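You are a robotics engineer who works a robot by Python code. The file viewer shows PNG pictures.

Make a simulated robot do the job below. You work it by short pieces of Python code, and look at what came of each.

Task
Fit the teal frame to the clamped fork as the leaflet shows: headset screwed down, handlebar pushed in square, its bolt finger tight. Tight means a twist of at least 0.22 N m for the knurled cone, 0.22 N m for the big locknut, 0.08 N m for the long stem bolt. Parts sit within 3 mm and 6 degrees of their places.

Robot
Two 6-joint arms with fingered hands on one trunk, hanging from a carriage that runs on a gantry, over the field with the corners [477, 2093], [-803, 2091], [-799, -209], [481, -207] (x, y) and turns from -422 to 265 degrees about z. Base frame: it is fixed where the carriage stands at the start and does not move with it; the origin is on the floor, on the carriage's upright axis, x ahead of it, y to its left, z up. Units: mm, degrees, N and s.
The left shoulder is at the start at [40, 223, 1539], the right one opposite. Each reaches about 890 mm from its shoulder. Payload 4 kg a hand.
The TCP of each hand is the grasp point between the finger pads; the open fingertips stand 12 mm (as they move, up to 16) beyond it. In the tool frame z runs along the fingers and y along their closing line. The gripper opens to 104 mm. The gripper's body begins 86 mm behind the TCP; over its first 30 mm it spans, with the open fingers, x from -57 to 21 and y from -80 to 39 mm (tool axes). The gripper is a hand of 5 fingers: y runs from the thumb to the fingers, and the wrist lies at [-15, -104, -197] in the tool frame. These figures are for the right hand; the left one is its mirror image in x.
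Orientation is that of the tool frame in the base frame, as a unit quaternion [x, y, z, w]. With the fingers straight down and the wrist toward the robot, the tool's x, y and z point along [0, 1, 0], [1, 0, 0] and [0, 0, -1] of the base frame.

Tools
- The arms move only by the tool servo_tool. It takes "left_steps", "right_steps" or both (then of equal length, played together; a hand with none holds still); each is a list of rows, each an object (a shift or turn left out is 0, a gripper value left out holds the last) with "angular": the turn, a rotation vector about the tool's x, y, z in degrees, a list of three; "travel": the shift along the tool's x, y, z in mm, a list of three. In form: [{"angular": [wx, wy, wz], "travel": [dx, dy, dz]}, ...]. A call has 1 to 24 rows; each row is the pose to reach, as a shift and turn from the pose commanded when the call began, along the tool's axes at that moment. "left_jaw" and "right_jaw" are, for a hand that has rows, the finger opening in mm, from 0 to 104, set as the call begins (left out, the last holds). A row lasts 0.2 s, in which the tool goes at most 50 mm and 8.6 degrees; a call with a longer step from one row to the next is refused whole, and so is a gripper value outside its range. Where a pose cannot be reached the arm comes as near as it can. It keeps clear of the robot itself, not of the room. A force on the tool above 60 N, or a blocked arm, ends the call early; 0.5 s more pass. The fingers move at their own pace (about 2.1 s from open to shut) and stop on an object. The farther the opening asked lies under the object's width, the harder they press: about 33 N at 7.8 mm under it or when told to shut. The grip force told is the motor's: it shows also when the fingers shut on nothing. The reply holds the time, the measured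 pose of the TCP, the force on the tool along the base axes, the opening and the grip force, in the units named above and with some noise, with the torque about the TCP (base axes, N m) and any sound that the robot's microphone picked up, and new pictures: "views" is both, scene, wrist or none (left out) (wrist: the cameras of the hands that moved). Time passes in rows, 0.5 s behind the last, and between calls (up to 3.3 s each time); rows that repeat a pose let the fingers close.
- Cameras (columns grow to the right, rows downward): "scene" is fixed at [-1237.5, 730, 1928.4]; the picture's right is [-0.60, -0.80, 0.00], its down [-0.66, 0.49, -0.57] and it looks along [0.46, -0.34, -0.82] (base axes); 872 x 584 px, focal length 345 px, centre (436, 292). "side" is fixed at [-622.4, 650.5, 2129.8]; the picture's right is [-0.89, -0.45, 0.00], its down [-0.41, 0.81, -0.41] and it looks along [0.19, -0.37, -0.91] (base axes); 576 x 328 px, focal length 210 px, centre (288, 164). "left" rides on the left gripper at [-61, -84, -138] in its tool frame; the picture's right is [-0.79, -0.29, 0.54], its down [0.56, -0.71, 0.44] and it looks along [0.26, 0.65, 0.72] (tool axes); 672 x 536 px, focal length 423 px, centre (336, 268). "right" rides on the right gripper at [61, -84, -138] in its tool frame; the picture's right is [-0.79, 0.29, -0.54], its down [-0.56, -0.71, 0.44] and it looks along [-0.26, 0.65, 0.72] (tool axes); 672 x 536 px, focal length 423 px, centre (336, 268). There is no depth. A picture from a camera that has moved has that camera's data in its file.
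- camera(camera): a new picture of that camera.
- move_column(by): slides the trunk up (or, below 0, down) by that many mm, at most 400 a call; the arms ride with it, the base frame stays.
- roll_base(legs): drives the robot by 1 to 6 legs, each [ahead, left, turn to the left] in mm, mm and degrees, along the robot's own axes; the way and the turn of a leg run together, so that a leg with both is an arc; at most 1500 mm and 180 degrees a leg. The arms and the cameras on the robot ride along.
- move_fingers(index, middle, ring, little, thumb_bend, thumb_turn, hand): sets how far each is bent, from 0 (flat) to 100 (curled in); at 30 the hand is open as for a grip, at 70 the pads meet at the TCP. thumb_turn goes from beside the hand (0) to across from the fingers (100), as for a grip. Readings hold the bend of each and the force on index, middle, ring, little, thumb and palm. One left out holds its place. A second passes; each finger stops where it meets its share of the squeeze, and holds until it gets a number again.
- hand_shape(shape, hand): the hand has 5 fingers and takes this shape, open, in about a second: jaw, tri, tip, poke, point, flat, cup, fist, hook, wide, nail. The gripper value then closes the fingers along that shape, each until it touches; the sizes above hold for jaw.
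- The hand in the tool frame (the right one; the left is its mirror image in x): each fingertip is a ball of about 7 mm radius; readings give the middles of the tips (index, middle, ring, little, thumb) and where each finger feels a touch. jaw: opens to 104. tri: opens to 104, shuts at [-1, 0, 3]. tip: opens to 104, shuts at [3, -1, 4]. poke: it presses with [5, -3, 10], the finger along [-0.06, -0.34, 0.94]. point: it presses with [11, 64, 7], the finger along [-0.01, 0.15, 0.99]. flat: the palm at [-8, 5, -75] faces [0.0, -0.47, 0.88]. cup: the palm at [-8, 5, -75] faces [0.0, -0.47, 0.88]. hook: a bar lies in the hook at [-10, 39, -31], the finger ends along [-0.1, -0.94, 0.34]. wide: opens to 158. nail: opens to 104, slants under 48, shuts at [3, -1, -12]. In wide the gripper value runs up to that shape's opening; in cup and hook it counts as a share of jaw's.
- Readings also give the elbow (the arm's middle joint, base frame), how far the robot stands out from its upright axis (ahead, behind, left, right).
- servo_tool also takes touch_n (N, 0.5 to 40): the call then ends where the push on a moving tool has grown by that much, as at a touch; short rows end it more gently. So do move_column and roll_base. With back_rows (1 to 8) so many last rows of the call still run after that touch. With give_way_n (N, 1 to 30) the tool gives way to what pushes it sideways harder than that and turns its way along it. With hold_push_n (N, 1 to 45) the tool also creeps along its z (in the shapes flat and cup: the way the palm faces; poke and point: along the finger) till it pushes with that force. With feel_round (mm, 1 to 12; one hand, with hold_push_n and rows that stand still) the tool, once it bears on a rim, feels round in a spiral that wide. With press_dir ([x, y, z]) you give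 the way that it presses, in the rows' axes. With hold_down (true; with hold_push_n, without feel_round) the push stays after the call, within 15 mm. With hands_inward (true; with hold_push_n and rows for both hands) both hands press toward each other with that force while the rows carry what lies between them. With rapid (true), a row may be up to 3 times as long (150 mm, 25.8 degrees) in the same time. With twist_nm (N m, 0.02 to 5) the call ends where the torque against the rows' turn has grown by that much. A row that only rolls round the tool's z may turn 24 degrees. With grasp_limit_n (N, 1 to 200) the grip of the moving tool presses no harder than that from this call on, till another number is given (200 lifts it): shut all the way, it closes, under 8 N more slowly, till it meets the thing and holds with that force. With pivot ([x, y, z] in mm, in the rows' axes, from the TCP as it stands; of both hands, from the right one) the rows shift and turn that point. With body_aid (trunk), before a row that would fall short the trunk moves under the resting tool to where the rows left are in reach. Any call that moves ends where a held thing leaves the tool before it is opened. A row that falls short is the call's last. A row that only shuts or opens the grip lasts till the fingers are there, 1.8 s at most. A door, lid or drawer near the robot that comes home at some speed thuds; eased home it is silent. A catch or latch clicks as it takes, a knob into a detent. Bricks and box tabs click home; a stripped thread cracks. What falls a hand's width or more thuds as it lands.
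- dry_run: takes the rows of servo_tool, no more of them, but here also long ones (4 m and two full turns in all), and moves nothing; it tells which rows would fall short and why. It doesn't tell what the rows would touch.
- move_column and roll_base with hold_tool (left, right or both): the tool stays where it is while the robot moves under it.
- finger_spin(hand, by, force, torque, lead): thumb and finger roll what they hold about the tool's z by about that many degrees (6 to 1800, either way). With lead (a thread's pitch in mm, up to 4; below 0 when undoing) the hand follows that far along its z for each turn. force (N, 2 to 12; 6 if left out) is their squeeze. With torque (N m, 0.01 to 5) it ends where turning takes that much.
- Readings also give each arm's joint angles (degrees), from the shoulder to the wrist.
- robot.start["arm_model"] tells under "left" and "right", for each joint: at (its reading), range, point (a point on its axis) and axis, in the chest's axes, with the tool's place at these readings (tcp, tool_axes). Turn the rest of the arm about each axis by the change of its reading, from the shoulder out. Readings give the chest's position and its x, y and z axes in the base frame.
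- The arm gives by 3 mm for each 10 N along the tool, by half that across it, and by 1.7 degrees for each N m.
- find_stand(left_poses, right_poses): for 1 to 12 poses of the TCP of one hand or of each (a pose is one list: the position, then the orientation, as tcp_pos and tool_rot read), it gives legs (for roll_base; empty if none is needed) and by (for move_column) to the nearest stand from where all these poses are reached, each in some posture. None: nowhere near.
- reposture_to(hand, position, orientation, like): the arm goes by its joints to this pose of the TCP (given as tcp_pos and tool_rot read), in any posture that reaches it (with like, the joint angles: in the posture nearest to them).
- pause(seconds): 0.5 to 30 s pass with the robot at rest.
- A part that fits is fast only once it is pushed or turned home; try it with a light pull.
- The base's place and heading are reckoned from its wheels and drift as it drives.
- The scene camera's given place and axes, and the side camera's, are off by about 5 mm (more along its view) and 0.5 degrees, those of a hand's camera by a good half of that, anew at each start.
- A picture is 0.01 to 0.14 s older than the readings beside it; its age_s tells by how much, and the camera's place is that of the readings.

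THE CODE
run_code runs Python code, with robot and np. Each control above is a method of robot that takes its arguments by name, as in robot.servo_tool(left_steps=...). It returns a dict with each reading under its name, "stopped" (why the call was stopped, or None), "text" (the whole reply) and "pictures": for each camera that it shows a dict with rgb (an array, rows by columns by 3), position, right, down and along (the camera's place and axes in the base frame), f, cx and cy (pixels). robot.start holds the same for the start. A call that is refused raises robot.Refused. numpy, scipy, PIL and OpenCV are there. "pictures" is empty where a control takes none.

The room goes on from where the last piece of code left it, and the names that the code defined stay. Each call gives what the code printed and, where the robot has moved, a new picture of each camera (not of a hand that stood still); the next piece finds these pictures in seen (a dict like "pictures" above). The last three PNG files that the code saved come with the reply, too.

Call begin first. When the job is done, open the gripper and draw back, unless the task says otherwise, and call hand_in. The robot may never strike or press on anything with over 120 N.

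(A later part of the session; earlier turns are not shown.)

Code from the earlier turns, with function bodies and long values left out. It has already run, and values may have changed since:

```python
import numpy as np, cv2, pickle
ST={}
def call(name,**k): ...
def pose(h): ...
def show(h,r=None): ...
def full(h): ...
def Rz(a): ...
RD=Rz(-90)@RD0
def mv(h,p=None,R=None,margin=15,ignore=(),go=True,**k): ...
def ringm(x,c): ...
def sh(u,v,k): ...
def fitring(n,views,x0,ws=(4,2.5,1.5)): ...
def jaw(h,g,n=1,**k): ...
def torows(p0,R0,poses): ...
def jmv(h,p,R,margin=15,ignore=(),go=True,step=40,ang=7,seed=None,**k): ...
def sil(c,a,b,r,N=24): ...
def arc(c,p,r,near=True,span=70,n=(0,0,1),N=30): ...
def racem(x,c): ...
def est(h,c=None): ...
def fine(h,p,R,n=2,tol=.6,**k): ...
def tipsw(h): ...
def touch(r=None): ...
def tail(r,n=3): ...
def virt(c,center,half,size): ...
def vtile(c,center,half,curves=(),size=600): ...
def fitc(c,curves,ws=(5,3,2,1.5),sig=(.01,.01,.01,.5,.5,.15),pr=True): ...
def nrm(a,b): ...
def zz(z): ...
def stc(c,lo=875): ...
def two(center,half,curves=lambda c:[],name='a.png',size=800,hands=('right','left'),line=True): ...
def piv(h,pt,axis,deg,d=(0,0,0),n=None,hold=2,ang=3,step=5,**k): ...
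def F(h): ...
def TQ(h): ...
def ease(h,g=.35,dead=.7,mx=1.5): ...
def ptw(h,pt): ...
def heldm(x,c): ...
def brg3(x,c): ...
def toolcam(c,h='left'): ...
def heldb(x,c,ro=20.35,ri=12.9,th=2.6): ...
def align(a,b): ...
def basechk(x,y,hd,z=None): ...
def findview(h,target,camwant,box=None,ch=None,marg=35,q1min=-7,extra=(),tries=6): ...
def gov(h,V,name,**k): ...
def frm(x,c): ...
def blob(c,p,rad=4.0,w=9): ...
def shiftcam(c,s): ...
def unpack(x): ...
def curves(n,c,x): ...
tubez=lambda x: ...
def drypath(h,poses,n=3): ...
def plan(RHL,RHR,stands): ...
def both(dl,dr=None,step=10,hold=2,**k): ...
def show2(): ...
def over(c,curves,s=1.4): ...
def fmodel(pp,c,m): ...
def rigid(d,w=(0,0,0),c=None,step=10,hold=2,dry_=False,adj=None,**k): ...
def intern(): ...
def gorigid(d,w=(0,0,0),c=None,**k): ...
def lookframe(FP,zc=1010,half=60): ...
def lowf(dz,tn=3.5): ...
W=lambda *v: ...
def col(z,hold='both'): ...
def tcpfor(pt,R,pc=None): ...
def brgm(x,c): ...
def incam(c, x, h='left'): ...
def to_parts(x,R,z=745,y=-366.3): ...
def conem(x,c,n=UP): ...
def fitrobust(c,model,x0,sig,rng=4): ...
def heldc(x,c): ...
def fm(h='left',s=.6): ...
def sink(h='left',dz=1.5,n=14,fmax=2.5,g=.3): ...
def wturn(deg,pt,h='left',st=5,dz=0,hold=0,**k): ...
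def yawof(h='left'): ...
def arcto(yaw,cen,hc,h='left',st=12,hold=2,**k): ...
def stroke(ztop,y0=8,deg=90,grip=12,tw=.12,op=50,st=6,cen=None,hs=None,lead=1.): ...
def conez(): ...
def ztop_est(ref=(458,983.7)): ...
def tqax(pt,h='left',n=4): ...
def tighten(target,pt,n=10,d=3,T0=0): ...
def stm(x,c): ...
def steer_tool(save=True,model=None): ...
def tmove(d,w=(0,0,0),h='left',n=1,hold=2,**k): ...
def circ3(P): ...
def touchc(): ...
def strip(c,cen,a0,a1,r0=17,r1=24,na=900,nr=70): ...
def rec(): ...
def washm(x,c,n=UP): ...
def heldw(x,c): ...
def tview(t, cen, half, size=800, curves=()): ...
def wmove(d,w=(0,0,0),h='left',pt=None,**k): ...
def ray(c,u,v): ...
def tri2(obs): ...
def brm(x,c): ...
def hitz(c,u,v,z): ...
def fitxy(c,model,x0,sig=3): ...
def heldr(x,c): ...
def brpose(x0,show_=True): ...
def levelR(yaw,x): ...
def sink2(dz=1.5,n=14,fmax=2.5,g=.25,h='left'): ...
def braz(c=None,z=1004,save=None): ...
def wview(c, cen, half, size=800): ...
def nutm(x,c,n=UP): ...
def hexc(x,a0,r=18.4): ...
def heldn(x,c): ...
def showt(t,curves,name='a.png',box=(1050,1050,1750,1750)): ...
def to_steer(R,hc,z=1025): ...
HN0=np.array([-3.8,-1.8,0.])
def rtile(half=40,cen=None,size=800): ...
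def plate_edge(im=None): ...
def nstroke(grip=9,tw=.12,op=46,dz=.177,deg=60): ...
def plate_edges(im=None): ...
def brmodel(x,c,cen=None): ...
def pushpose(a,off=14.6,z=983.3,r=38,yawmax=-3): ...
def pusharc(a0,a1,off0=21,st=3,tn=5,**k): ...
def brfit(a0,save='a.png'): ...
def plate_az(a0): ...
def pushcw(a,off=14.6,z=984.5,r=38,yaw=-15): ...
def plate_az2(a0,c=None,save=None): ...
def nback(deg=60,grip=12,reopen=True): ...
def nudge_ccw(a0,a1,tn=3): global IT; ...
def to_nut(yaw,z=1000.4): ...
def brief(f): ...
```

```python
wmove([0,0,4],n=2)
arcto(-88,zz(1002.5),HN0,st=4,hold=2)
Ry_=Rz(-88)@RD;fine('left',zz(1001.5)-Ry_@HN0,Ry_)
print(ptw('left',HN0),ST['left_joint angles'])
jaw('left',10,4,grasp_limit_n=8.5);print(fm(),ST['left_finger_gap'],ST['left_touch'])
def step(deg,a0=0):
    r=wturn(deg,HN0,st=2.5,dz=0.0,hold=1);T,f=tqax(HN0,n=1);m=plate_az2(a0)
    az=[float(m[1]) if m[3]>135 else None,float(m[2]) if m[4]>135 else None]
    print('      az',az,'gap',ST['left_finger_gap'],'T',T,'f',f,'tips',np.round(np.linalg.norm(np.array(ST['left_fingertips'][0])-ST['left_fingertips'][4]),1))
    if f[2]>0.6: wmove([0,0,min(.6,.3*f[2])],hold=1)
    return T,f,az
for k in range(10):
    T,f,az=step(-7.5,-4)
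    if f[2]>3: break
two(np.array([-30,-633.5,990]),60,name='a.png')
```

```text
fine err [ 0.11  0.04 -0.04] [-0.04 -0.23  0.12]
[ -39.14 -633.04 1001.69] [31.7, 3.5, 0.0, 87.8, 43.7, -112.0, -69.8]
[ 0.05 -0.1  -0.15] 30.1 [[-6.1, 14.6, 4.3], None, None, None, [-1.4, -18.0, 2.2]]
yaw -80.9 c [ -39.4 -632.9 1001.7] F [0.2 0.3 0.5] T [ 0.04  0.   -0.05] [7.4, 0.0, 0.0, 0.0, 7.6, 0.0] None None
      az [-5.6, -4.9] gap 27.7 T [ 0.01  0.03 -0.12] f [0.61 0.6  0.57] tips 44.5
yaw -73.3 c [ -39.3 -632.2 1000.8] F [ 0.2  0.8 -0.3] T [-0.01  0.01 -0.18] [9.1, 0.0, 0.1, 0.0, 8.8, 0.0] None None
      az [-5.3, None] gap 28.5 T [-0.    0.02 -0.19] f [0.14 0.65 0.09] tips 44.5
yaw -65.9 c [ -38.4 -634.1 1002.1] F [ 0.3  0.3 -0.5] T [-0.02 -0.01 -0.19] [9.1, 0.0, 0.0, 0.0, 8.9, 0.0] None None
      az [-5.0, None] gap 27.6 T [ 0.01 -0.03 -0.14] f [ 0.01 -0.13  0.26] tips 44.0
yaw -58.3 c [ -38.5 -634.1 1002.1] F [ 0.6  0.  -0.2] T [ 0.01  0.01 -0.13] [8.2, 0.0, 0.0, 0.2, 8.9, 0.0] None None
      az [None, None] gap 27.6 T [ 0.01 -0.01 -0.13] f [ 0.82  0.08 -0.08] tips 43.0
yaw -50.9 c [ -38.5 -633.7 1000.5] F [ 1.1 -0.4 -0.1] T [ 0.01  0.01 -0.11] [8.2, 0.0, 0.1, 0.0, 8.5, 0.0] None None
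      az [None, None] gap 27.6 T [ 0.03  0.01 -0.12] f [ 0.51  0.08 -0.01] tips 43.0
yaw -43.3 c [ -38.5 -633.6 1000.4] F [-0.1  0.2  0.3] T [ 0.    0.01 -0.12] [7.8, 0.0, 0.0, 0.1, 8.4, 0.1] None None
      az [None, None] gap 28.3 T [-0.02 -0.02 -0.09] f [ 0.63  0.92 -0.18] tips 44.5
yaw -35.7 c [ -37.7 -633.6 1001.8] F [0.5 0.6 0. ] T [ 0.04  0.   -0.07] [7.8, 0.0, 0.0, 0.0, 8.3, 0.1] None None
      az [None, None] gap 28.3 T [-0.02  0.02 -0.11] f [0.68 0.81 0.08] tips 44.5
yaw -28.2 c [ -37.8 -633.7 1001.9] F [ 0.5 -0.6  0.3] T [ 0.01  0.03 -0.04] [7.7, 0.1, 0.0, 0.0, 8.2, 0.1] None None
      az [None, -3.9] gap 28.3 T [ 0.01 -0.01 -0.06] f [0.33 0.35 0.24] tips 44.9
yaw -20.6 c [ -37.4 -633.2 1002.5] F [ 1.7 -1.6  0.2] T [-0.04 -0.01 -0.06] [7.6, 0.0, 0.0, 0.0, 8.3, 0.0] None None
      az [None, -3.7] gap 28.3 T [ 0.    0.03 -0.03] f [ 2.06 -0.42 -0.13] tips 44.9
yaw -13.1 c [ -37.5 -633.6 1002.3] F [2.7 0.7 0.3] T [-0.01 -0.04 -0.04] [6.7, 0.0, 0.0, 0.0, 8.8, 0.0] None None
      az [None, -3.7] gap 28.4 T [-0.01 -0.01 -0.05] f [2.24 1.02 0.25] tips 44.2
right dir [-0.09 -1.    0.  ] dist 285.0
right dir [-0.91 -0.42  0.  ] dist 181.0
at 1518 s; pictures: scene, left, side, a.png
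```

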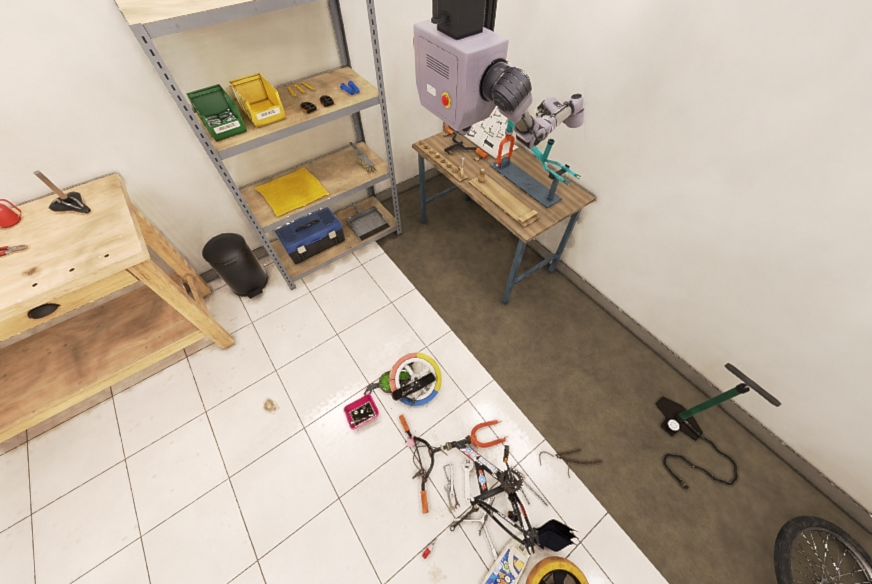

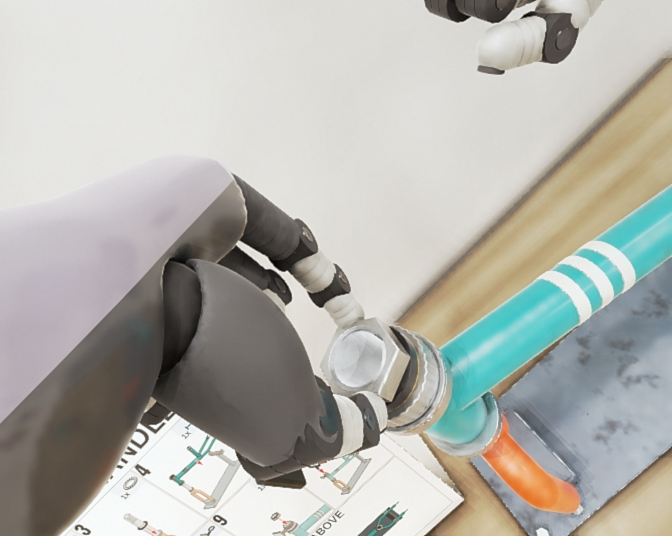

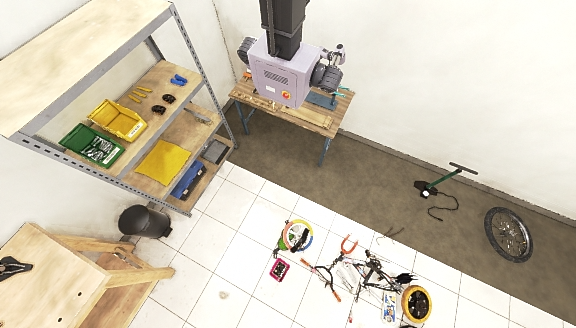

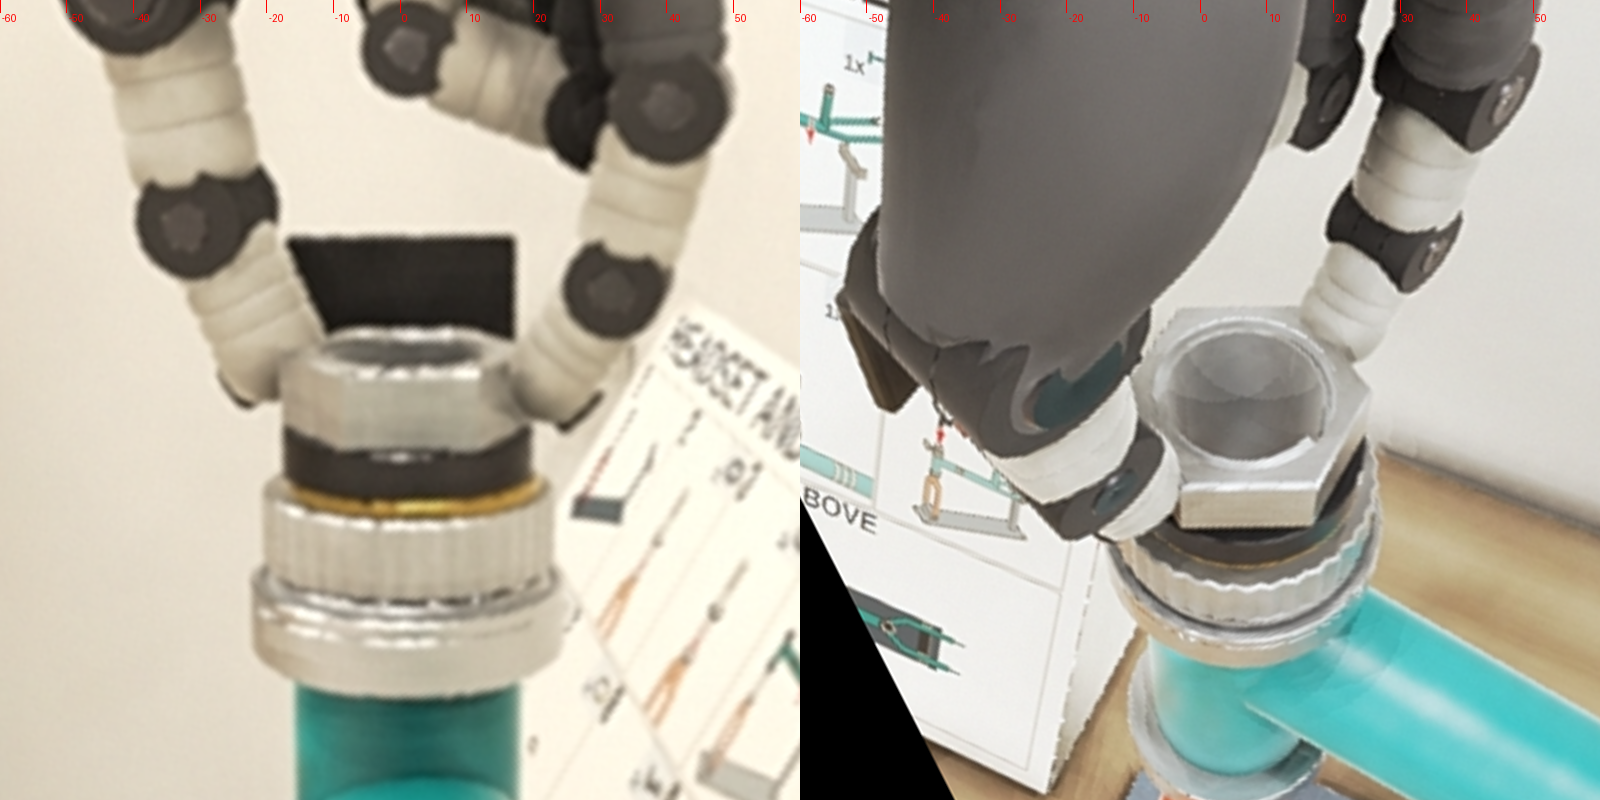

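```python
def tipd(h='left'): return round(float(np.linalg.norm(np.array(ST[h+'_fingertips'][0])-ST[h+'_fingertips'][4])),1)
wmove([.6,.3,0],hold=1)
for g in (10,12,14,16,18):
    jaw('left',10,4,grasp_limit_n=g);T,f=tqax(HN0,n=2)
    print(g,'gap',ST['left_finger_gap'],'tipd',tipd(),ST['left_finger forces'],'T',T,'f',f,ST['left_fingertips'][0],ST['left_fingertips'][4],ptw('left',HN0))
    if tipd()<40 or f[2]>2.5:break
two(np.array([-30,-633.5,990]),60,name='a.png')
```

```text
10 gap 27.3 tipd 43.2 [8.9, 0.1, 0.0, 0.1, 9.9, 0.0] T [-0.    0.01 -0.03] f [1.03 0.71 0.42] [-6.8, 20.2, 3.7] [0.1, -22.4, 3.4] [ -37.09 -634.08 1001.89]
12 gap 28.6 tipd 41.5 [10.6, 0.1, 0.0, 0.0, 11.6, 0.0] T [-0.01  0.01 -0.07] f [0.89 0.5  0.21] [-6.5, 17.8, 3.5] [-0.1, -23.2, 2.6] [ -37.19 -633.98 1001.69]
14 gap 27.5 tipd 40.5 [12.1, 0.0, 0.0, 0.0, 13.1, 0.1] T [ 0.01 -0.03 -0.04] f [ 0.69  0.41 -0.34] [-6.5, 17.8, 3.5] [1.0, -22.0, 2.5] [ -37.29 -634.09 1001.7 ]
16 gap 27.5 tipd 42.3 [9.1, 0.1, 0.1, 0.0, 10.3, 0.0] T [-0.02 -0.03 -0.05] f [0.72 1.26 0.38] [-7.3, 18.8, 4.3] [0.0, -22.8, 2.7] [ -37.09 -633.98 1001.79]
18 gap 27.3 tipd 41.3 [15.0, 0.0, 0.0, 0.1, 15.5, 0.0] T [-0.04  0.   -0.04] f [0.32 0.55 0.42] [-7.3, 18.9, 3.7] [0.7, -21.6, 2.4] [ -37.29 -633.78 1001.59]
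right dir [-0.09 -1.    0.  ] dist 285.0
right dir [-0.91 -0.42  0.  ] dist 183.0
at 1528 s; pictures: scene, side, a.png
```

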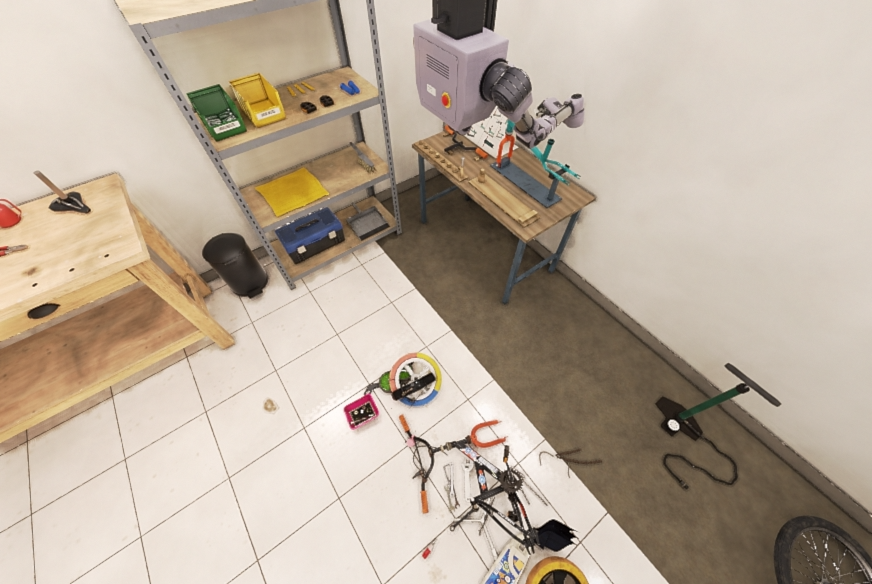

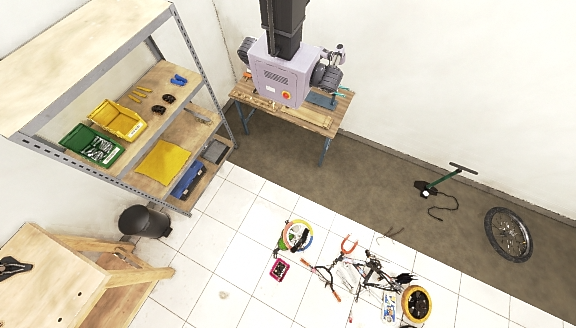

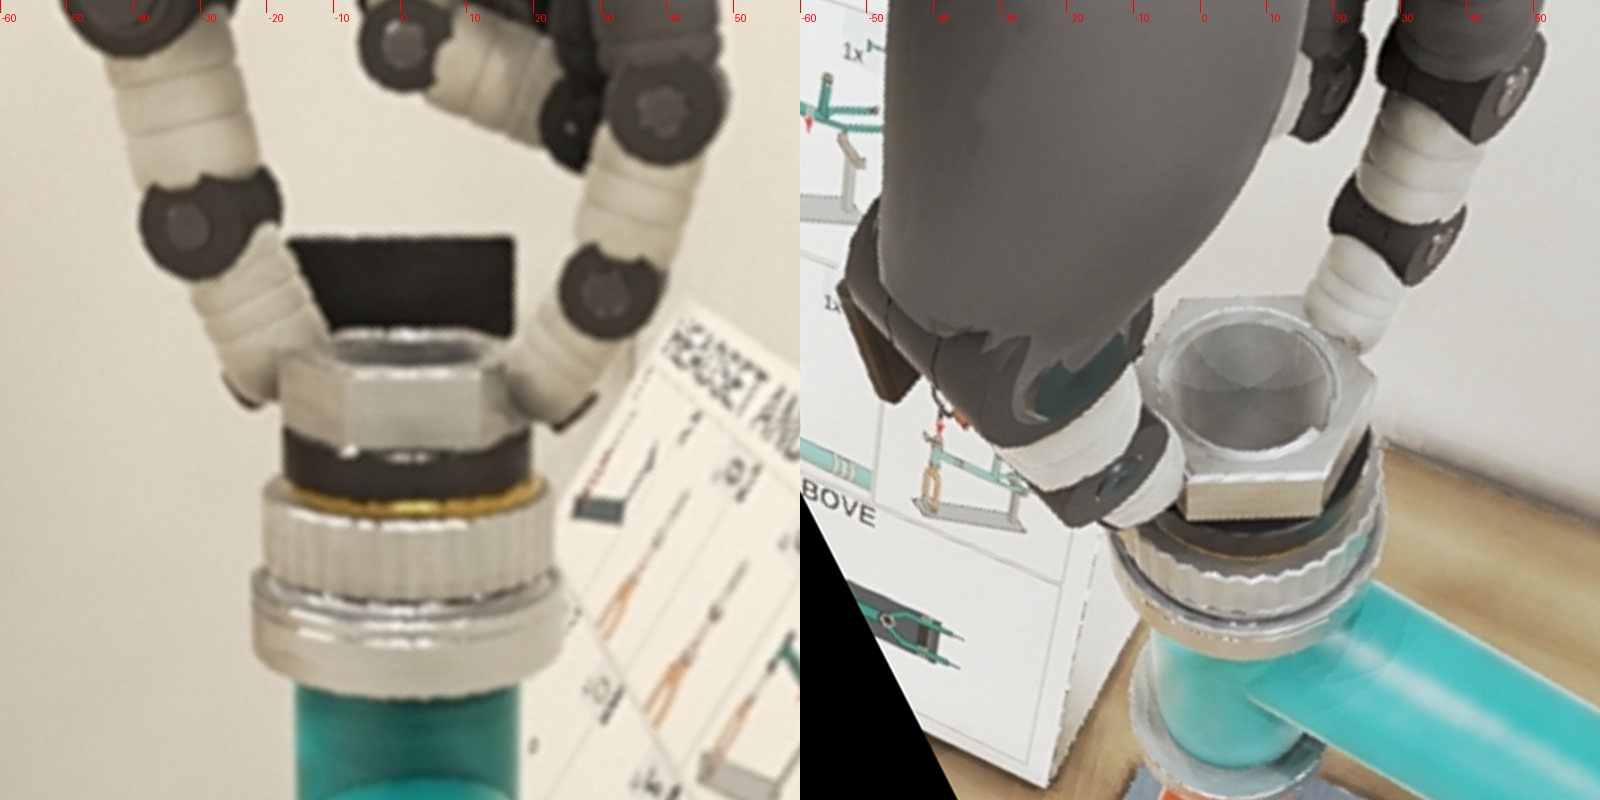

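```python
jaw('left',46,5,grasp_limit_n=9)
nudge_ccw(-4.3,2.5,tn=3.3)
for i in range(20):
    m=plate_az2(0)
    print(m[1],F('left'),ST['left_finger forces'][0])
    if m[1]>=2.3 or ST['left_finger forces'][0]>3.8:break
    r=wmove([-.1,.6,0],n=1,hold=2)
wmove([0,-10,0],n=3)
print(plate_az2(0))
```

```text
mv left [  15. -615. 1034.] q [ 15.  -1.   0. 115.   5. -94.  -8.] ikerr 0.0 {'fork': (33, 0), 'refl': (16, 0)} 
fine err [0.38 0.65 0.23] [-0.08 -0.15 -0.06]
left p [  14.3 -616.1  991. ] F [ 0.6  0.4 -0.1] T [0.   0.03 0.04] gap 77.4 grip 0.1 ff [0.1, 0.0, 0.0, 0.0, 0.0, 0.0] stop None
(np.float64(-0.4), np.float64(-4.4), np.float64(-1.0), np.float64(146.0), np.float64(105.0)) [-0.2  1.  -0.1] 0.0
(np.float64(-0.3), np.float64(-4.4), np.float64(-1.0), np.float64(153.0), np.float64(115.0)) [0.1 0.6 0.5] 0.0
(np.float64(-0.3), np.float64(-4.4), np.float64(1.6), np.float64(154.0), np.float64(115.0)) [-1.2  0.7 -0.2] 0.0
(np.float64(-0.4), np.float64(-4.4), np.float64(3.2), np.float64(144.0), np.float64(85.0)) [ 0.9 -0.3 -0.3] 0.0
(np.float64(-0.3), np.float64(-4.4), np.float64(3.0), np.float64(152.0), np.float64(100.0)) [-0.9 -0.2  0.5] 0.0
(np.float64(-0.3), np.float64(-4.5), np.float64(4.5), np.float64(143.0), np.float64(117.0)) [-0.6  0.1 -0.5] 0.0
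(np.float64(-0.3), np.float64(-4.4), np.float64(5.7), np.float64(139.0), np.float64(113.0)) [ 0.1  1.5 -0.9] 0.1
(np.float64(-0.3), np.float64(-4.4), np.float64(5.7), np.float64(145.0), np.float64(107.0)) [ 0.  -0.3  0.5] 0.1
(np.float64(-0.3), np.float64(-4.4), np.float64(6.3), np.float64(153.0), np.float64(128.0)) [0.2 0.4 0.2] 0.1
(np.float64(-0.4), np.float64(-4.4), np.float64(7.1), np.float64(153.0), np.float64(129.0)) [-1.   0.2 -1.7] 0.1
(np.float64(-0.2), np.float64(-4.3), np.float64(8.0), np.float64(157.0), np.float64(115.0)) [ 0.2 -0.2  0.1] 0.5
(np.float64(-0.3), np.float64(-4.3), np.float64(7.8), np.float64(145.0), np.float64(105.0)) [-0.1  0.3  0.6] 0.4
(np.float64(-0.2), np.float64(-4.2), np.float64(8.9), np.float64(157.0), np.float64(114.0)) [-0.1 -1.3 -0.4] 1.0
(np.float64(-0.3), np.float64(-4.1), np.float64(9.0), np.float64(135.0), np.float64(96.0)) [-0.2 -1.1 -0.3] 0.9
-4.1 [-0.2 -1.1 -0.3] 0.9
-4.1 [ 0.4 -1.7 -0.6] 1.6
-4.0 [ 0.9 -1.4 -0.2] 1.5
-3.3 [ 0.5 -1.7  0.4] 1.9
-3.1 [ 0.  -0.9 -1.1] 1.9
-2.7 [ 1.  -2.3 -0.6] 2.3
-2.5 [ 1.5 -2.6 -0.6] 2.7
-2.0 [ 0.  -2.2 -0.5] 2.9
-1.9 [ 0.5 -2.7  0.7] 2.9
-0.2 [ 1.6 -3.9 -0.3] 3.2
0.1 [ 0.5 -2.7 -0.7] 3.2
0.9 [-0.1 -2.6 -0.2] 2.4
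1.0 [ 0.5 -2.3 -0.7] 2.8
10.1 [-0.6 -1.6  0.3] 0.7
(np.float64(-0.3), np.float64(9.8), np.float64(10.3), np.float64(153.0), np.float64(162.0))
at 1560 s; pictures: scene, left, side
```

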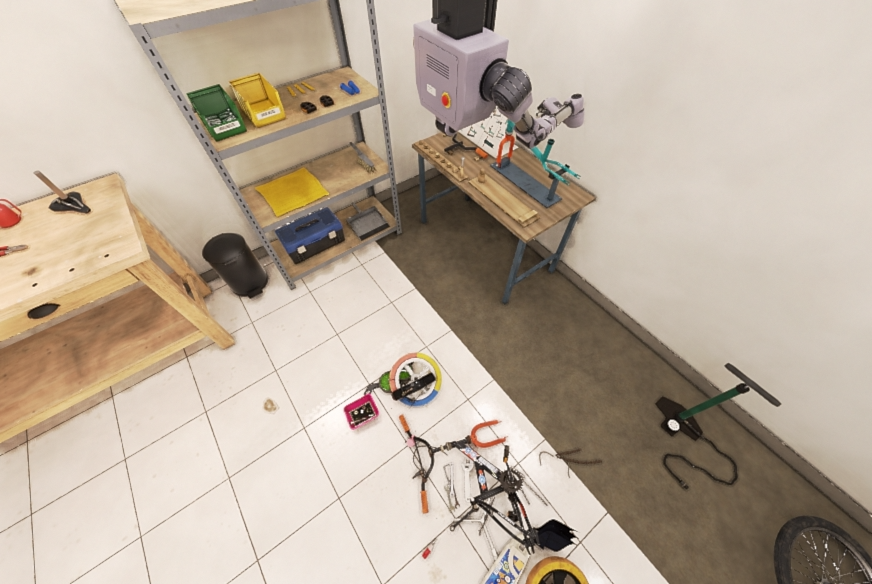

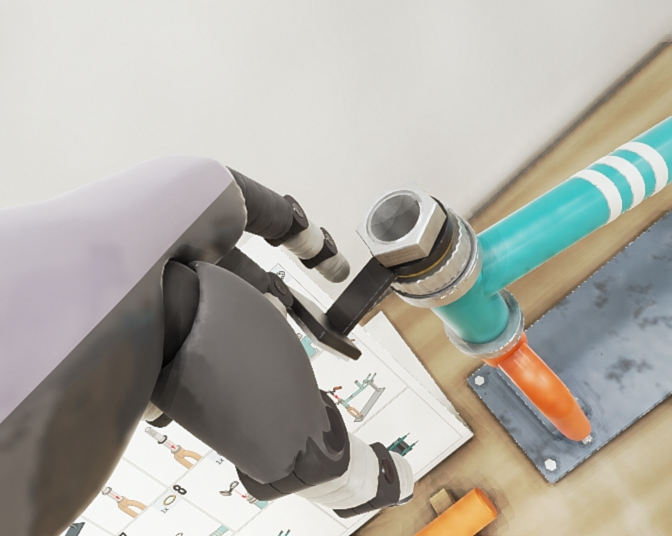

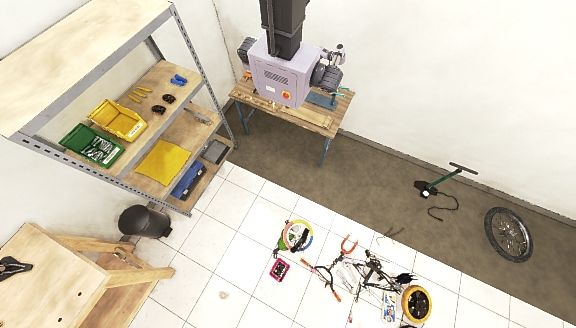

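```python
wmove([0,0,1030-pose('left')[0][2]],n=5,touch_n=3)
TT=np.array(ST['left_fingertips'][4]);print(TT)
p,R=pushcw(10,22,1030);mv('left',p,R,ignore=('refl','fork','head'))
p,R=pushcw(10,22,1008);fine('left',p,R)
r=wmove([0,0,985.5-tipsw('left')[4][2]],n=10,touch_n=2.5);show('left')
two(np.array([-20,-633.5,990]),60,name='a.png')
```

```text
[  1.7 -46.9   2.6]
mv left [ -19. -650. 1033.] q [ 20.  -6.   0. 107.   3. -92. -14.] ikerr 0.0 {'fork': (29, 0), 'head': (42, 0), 'refl': (16, 0)} 
fine err [ 0.26 -0.27  1.69] [ 0.1  -0.08 -0.04]
left p [ -15.6 -651.3  989. ] F [-0.2  0.2 -0.8] T [-0.03  0.   -0.03] gap 77.7 grip 0.1 ff [0.0, 0.0, 0.1, 0.0, 0.1, 0.0] stop None
right dir [-0.09 -1.    0.  ] dist 295.0
right dir [-0.91 -0.4   0.  ] dist 162.0
at 1567 s; pictures: scene, left, side, a.png
```

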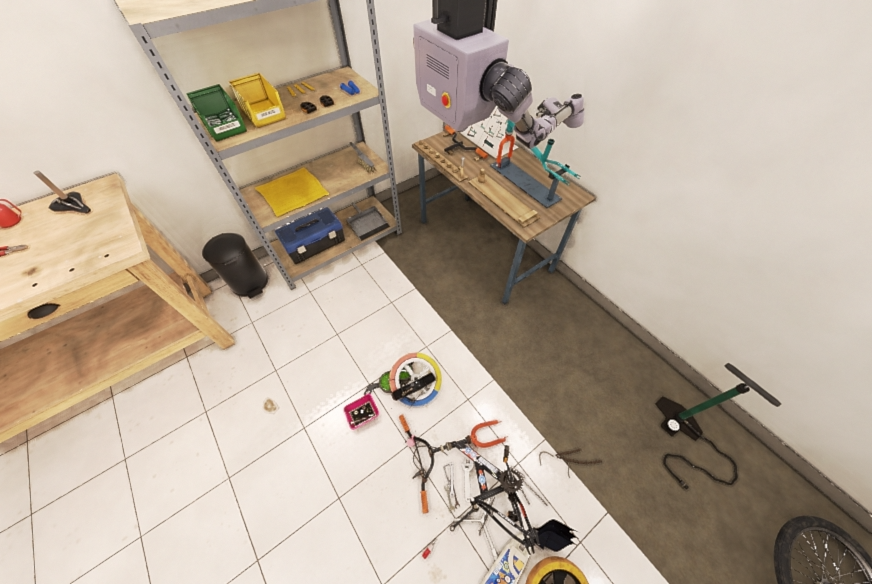

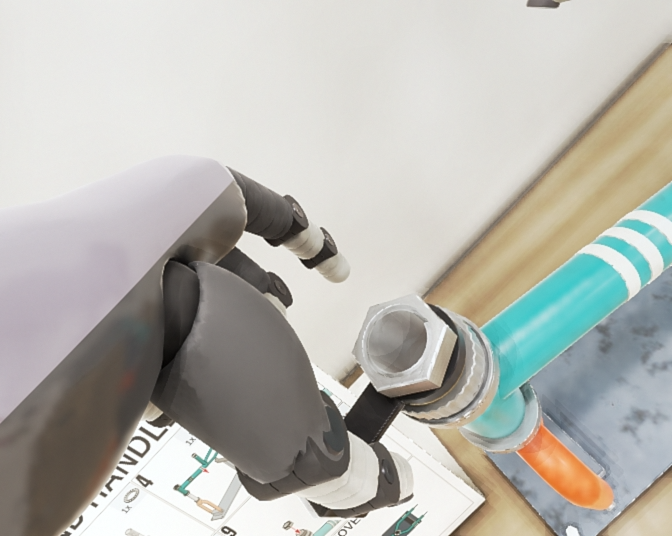

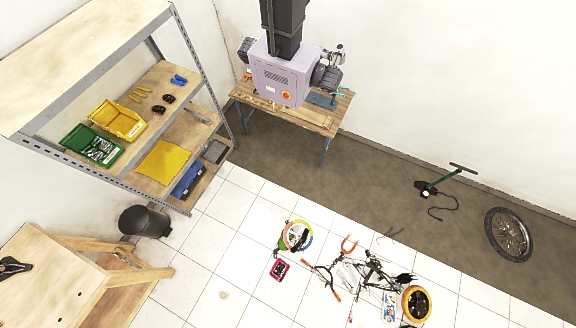

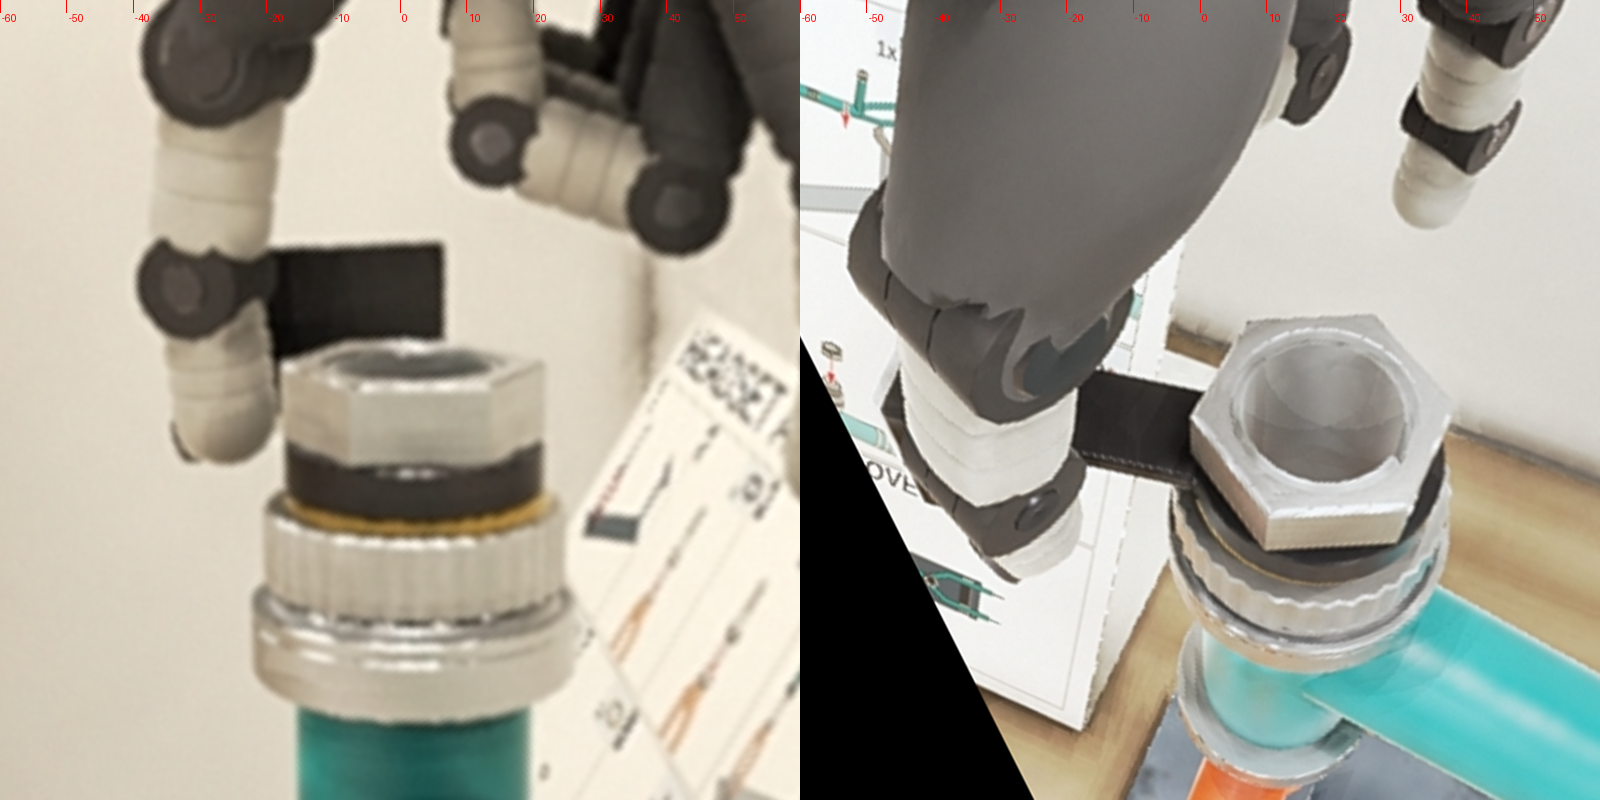

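```python
wmove([0,-3,-1],n=2)
for i in range(30):
    m=plate_az2(4)
    print(m[2],m[4],F('left'),ST['left_finger forces'][4])
    if m[2]<=3.6 or ST['left_finger forces'][4]>4:break
    r=wmove([.05,-.6,0],n=1,hold=2)
wmove([0,8,0],n=3)
print(plate_az2(2))
```

```text
10.3 143.0 [ 0.1 -0.2  0.4] 0.0
10.2 150.0 [ 0.4 -0.4 -0.8] 0.0
10.3 132.0 [-0.6  0.6 -1. ] 0.1
9.7 138.0 [-0.4 -0.6  0.8] 0.0
9.8 148.0 [-0.4 -0.7 -0.5] 0.1
9.6 148.0 [-0.7  0.6 -0.1] 0.8
9.6 134.0 [-0.2  0.8  0. ] 0.6
9.6 139.0 [ 0.9 -0.4  0. ] 0.6
9.5 150.0 [-0.6  1.  -0.4] 0.9
9.5 147.0 [-0.5  0.6  0.5] 0.9
9.4 141.0 [0.2 1.6 0.3] 1.5
6.6 152.0 [-0.7 -0.2 -0.1] 0.0
5.9 145.0 [0.4 0.5 1.4] 0.4
5.9 153.0 [0.4 0.1 0.1] 0.5
5.9 152.0 [0.9 1.4 0.2] 0.4
5.8 156.0 [0.  1.4 0.1] 1.1
5.8 143.0 [-0.2  2.  -0.5] 1.4
5.5 140.0 [0.3 1.8 0.3] 2.0
4.0 149.0 [-0.5  0.8 -0.2] 1.3
3.9 161.0 [-0.2  2.2  0.6] 2.0
4.0 149.0 [-0.6  1.8  0.1] 2.0
4.0 143.0 [ 0.1  1.8 -0.1] 1.9
3.9 142.0 [0.1 1.2 0.4] 2.3
3.5 149.0 [-0.4  3.3  1. ] 2.9
(np.float64(-0.3), np.float64(12.7), np.float64(3.9), np.float64(137.0), np.float64(143.0))
at 1586 s; pictures: scene, left, side
```

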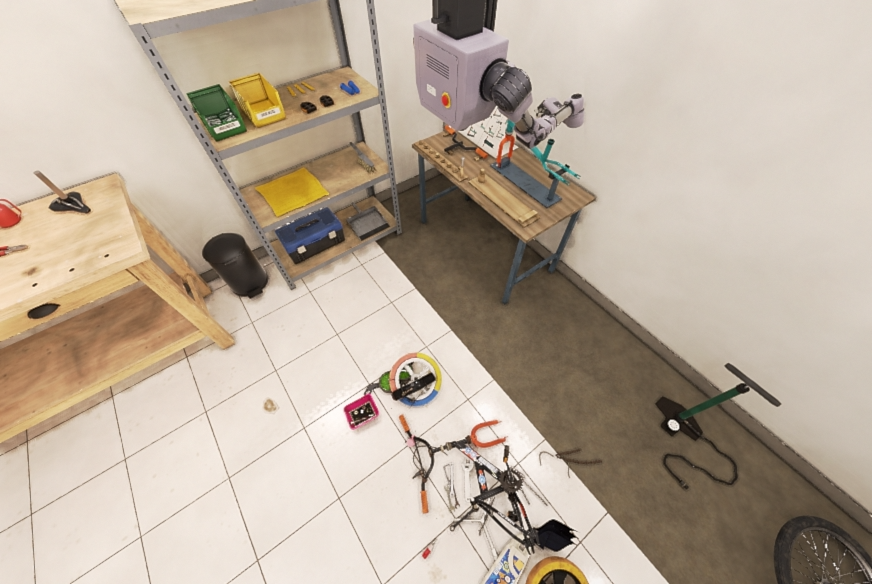

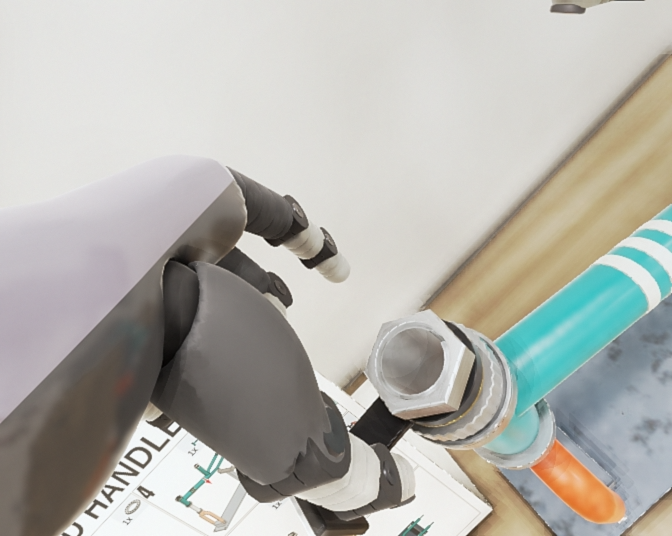

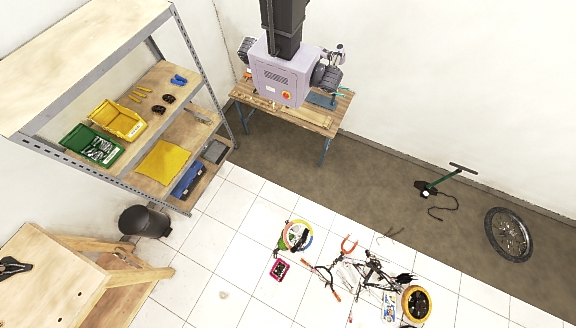

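```python
to_nut(-24,1002.0)
print(ptw('left',HN0))
c=ptw('left',HN0)
if c[2]<1001.5: wmove([0,0,1002-c[2]],hold=1)
jaw('left',10,4,grasp_limit_n=9);print(fm(),ST['left_finger_gap'],ST['left_touch'],tipd())
def step(deg,a0=0,n=1):
    r=wturn(deg,HN0,st=2.5,dz=0.0,hold=1);T,f=tqax(HN0,n=n);m=plate_az2(a0)
    az=[float(m[1]) if m[3]>135 else None,float(m[2]) if m[4]>135 else None]
    print('      az',az,'T',T,'f',f,'tips',tipd())
    if f[2]>0.6: wmove([0,0,min(.6,.3*f[2])],hold=1)
    return T,f,az
for k in range(8):
    T,f,az=step(6,2)
    if f[2]>2 or tipd()<39.5: break
two(np.array([-30,-633.5,990]),60,name='a.png')
```

```text
mv left [ -36. -636. 1035.] q [ 19.  -8.   0. 110.   4. -94. -18.] ikerr 0.0 {'fork': (30, 4), 'refl': (23, 4)} 
mv left [ -36. -637. 1012.] q [ 18.  -7.   0. 108.   8. -91. -21.] ikerr 0.0 {'fork': (15, 4), 'head': (26, 0), 'refl': (20, 4)} 
fine err [0.45 0.14 0.74] [-0.15 -0.27  0.11]
[ -38.14 -633.71 1002.57]
[-0.09  0.65 -0.06] 28.1 [[-6.6, 13.3, 3.8], None, None, None, [0.0, -18.2, 3.4]] 41.7
yaw -29.7 c [ -38.1 -633.3 1003. ] F [-0.1 -1.8 -2.3] T [-0.05  0.    0.05] [8.4, 0.0, 0.0, 0.0, 7.2, 0.0] None None
      az [None, 3.7] T [-0.02 -0.01  0.09] f [ 0.05 -1.23 -1.99] tips 41.9
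yaw -35.7 c [ -38.5 -633.6 1003.3] F [ 0.  -0.8 -1.6] T [-0.05 -0.01  0.04] [8.2, 0.0, 0.0, 0.0, 7.4, 0.0] None None
      az [None, 3.6] T [0.01 0.02 0.04] f [-0.03 -1.05 -1.13] tips 41.9
yaw -41.5 c [ -38.4 -633.7 1003.2] F [ 0.  -0.6  0.1] T [-0.01  0.01  0.08] [8.7, 0.1, 0.0, 0.1, 7.7, 0.1] None None
      az [None, 3.5] T [0.   0.04 0.06] f [-0.64 -0.86 -0.18] tips 41.9
yaw -47.5 c [ -38.6 -632.8 1002.7] F [-1.5  0.  -0.3] T [0.01 0.02 0.07] [8.6, 0.0, 0.0, 0.0, 7.4, 0.0] None None
      az [None, None] T [ 0.01 -0.02  0.07] f [-0.99 -0.49 -0.15] tips 41.9
yaw -53.7 c [ -38.5 -633.  1002.8] F [-1.3  0.8  0.4] T [0.03 0.01 0.11] [8.6, 0.1, 0.0, 0.0, 7.4, 0.1] None None
      az [2.5, None] T [-0.   -0.02  0.09] f [-2.    0.48  0.11] tips 41.9
yaw -60.0 c [ -37.7 -633.1 1002.8] F [-1.5  1.1 -1.3] T [0.02 0.02 0.15] [8.9, 0.1, 0.1, 0.1, 7.6, 0.0] None None
      az [2.6, None] T [-0.02 -0.02  0.13] f [-1.79  0.99 -0.12] tips 41.9
yaw -65.5 c [ -37.8 -633.3 1003. ] F [-0.3 -0.8 -0.2] T [0.03 0.03 0.09] [8.6, 0.1, 0.0, 0.1, 7.8, 0.0] None None
      az [2.4, None] T [-0.   -0.03  0.09] f [-1.28  0.01  0.18] tips 42.5
yaw -71.6 c [ -37.7 -633.5 1003.1] F [-1.1  0.2  0.1] T [-0.04 -0.01  0.12] [9.1, 0.0, 0.0, 0.0, 7.9, 0.1] None None
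      az [2.3, None] T [-0.07 -0.02  0.13] f [-0.93 -0.27  0.15] tips 42.5
right dir [-0.09 -1.    0.  ] dist 286.0
right dir [-0.84  0.55  0.  ] dist 179.0
at 1609 s; pictures: scene, left, side, a.png
```

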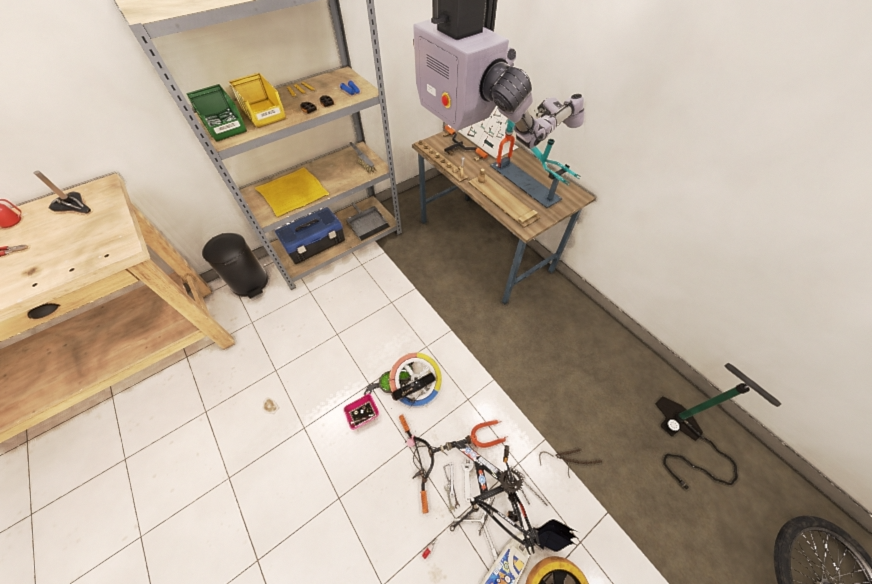

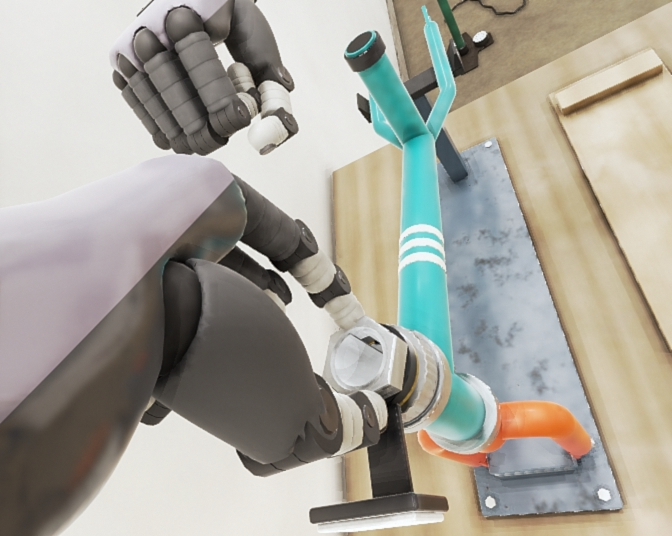

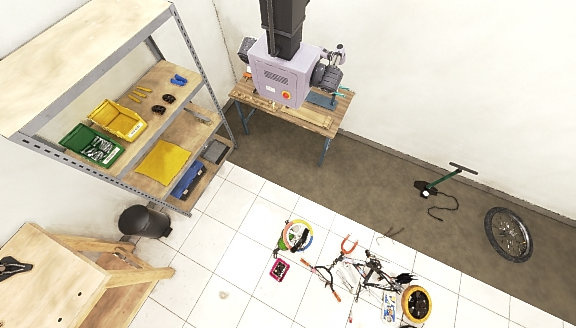

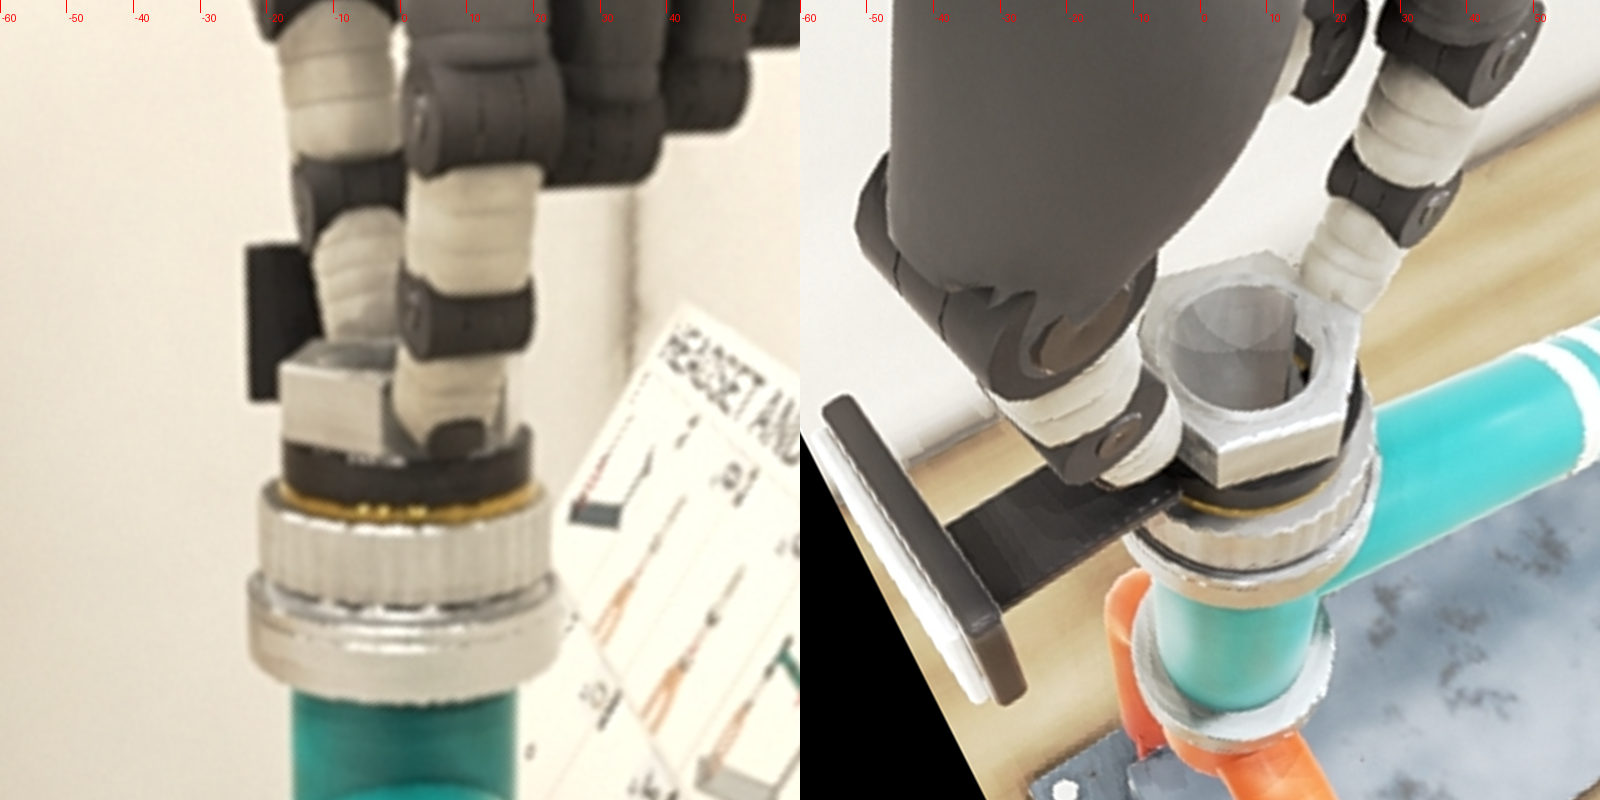

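```python
jaw('left',46,4)
arcto(-12,zz(1002.3),HN0,st=8,hold=2)
Ry_=Rz(-12)@RD;fine('left',zz(1002.3)-Ry_@HN0,Ry_)
c=ptw('left',HN0);print(c)
if c[2]<1001.7: wmove([0,0,1002.2-c[2]],hold=1)
T0=tqax(HN0);print('T0',T0)
jaw('left',10,4,grasp_limit_n=12);print(fm(),ST['left_finger_gap'],ST['left_touch'],tipd())
for k in range(10):
    T,f,az=step(5,2,n=2)
    if f[2]>2 or tipd()<38.5 or T[2]>0.31: break
two(np.array([-30,-633.5,990]),60,name='a.png')
```

```text
fine err [-0.17 -0.29 -0.71] [ 0.23 -0.08  0.  ]
[ -38.34 -633.95 1001.  ]
T0 (array([-0.01, -0.  ,  0.  ]), array([ 0.25, -0.04, -0.09]))
[0.07 0.24 0.11] 24.3 [[-5.7, 13.5, 3.7], None, None, None, [0.6, -19.2, 2.7]] 42.1
yaw -16.6 c [ -38.5 -634.1 1003.1] F [ 0.7  0.2 -0.2] T [-0.01 -0.03  0.11] [12.0, 0.0, 0.0, 0.0, 11.6, 0.0] None None
      az [None, 2.6] T [-0.    0.    0.13] f [-0.18 -0.63 -0.15] tips 42.6
yaw -21.7 c [ -38.8 -634.2 1002.9] F [ 0.1  0.7 -0.2] T [0.02 0.01 0.16] [11.8, 0.1, 0.0, 0.0, 12.4, 0.0] None None
      az [None, 2.4] T [-0.01  0.01  0.15] f [-0.19  0.44 -0.09] tips 41.7
yaw -26.8 c [ -37.9 -634.  1002.9] F [-1.7  1.3  0.9] T [0.03 0.   0.17] [11.9, 0.0, 0.1, 0.1, 12.5, 0.0] None None
      az [None, 2.2] T [ 0.01 -0.    0.16] f [-1.61  1.11  0.53] tips 41.7
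yaw -31.5 c [ -38.1 -634.  1002.9] F [-0.4  0.5 -1. ] T [-0.01 -0.01  0.21] [12.2, 0.0, 0.1, 0.1, 12.3, 0.0] None None
      az [None, 1.8] T [-0.01 -0.02  0.17] f [-0.52  0.32  0.17] tips 41.7
yaw -36.6 c [ -38.9 -634.  1003.6] F [-0.3  0.3  0.8] T [-0.01 -0.01  0.18] [11.9, 0.0, 0.0, 0.1, 12.4, 0.0] None None
      az [None, 1.6] T [-0.   -0.02  0.19] f [-1.04  0.82  0.53] tips 41.7
yaw -41.7 c [ -38.6 -634.2 1003.5] F [-2.5  1.1 -0.7] T [-0.03  0.    0.24] [12.4, 0.1, 0.0, 0.0, 12.1, 0.1] None None
      az [None, 1.4] T [-0.01 -0.    0.2 ] f [-1.77  1.52  0.22] tips 41.7
yaw -46.5 c [ -38.6 -634.2 1003.7] F [-2.2  0.8  0.2] T [-0.01  0.01  0.26] [12.9, 0.0, 0.1, 0.0, 12.0, 0.0] None None
      az [None, None] T [-0.02  0.    0.22] f [-2.17  1.07  0.16] tips 41.5
yaw -51.4 c [ -38.3 -634.1 1003.5] F [-0.8  0.7  0.4] T [-0.03 -0.01  0.24] [12.9, 0.0, 0.0, 0.1, 12.5, 0.0] None None
      az [None, None] T [0.01 0.03 0.21] f [-0.92  0.93 -0.04] tips 41.3
yaw -56.5 c [ -38.2 -634.  1003.3] F [-1.8  1.9  0.8] T [-0.04  0.04  0.26] [13.6, 0.0, 0.0, 0.0, 12.4, 0.0] None None
      az [-0.0, None] T [0.01 0.03 0.24] f [-2.    1.15 -0.15] tips 42.3
yaw -61.2 c [ -39.  -634.7 1002.3] F [-1.9 -1.   0.2] T [-0.03  0.05  0.32] [14.1, 0.0, 0.0, 0.0, 11.7, 0.0] None None
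      az [-0.3, None] T [-0.04  0.02  0.27] f [-1.54 -1.9  -0.07] tips 42.1
right dir [-0.09 -1.    0.  ] dist 287.0
right dir [-0.92  0.38  0.  ] dist 180.0
at 1637 s; pictures: scene, left, side, a.png
```

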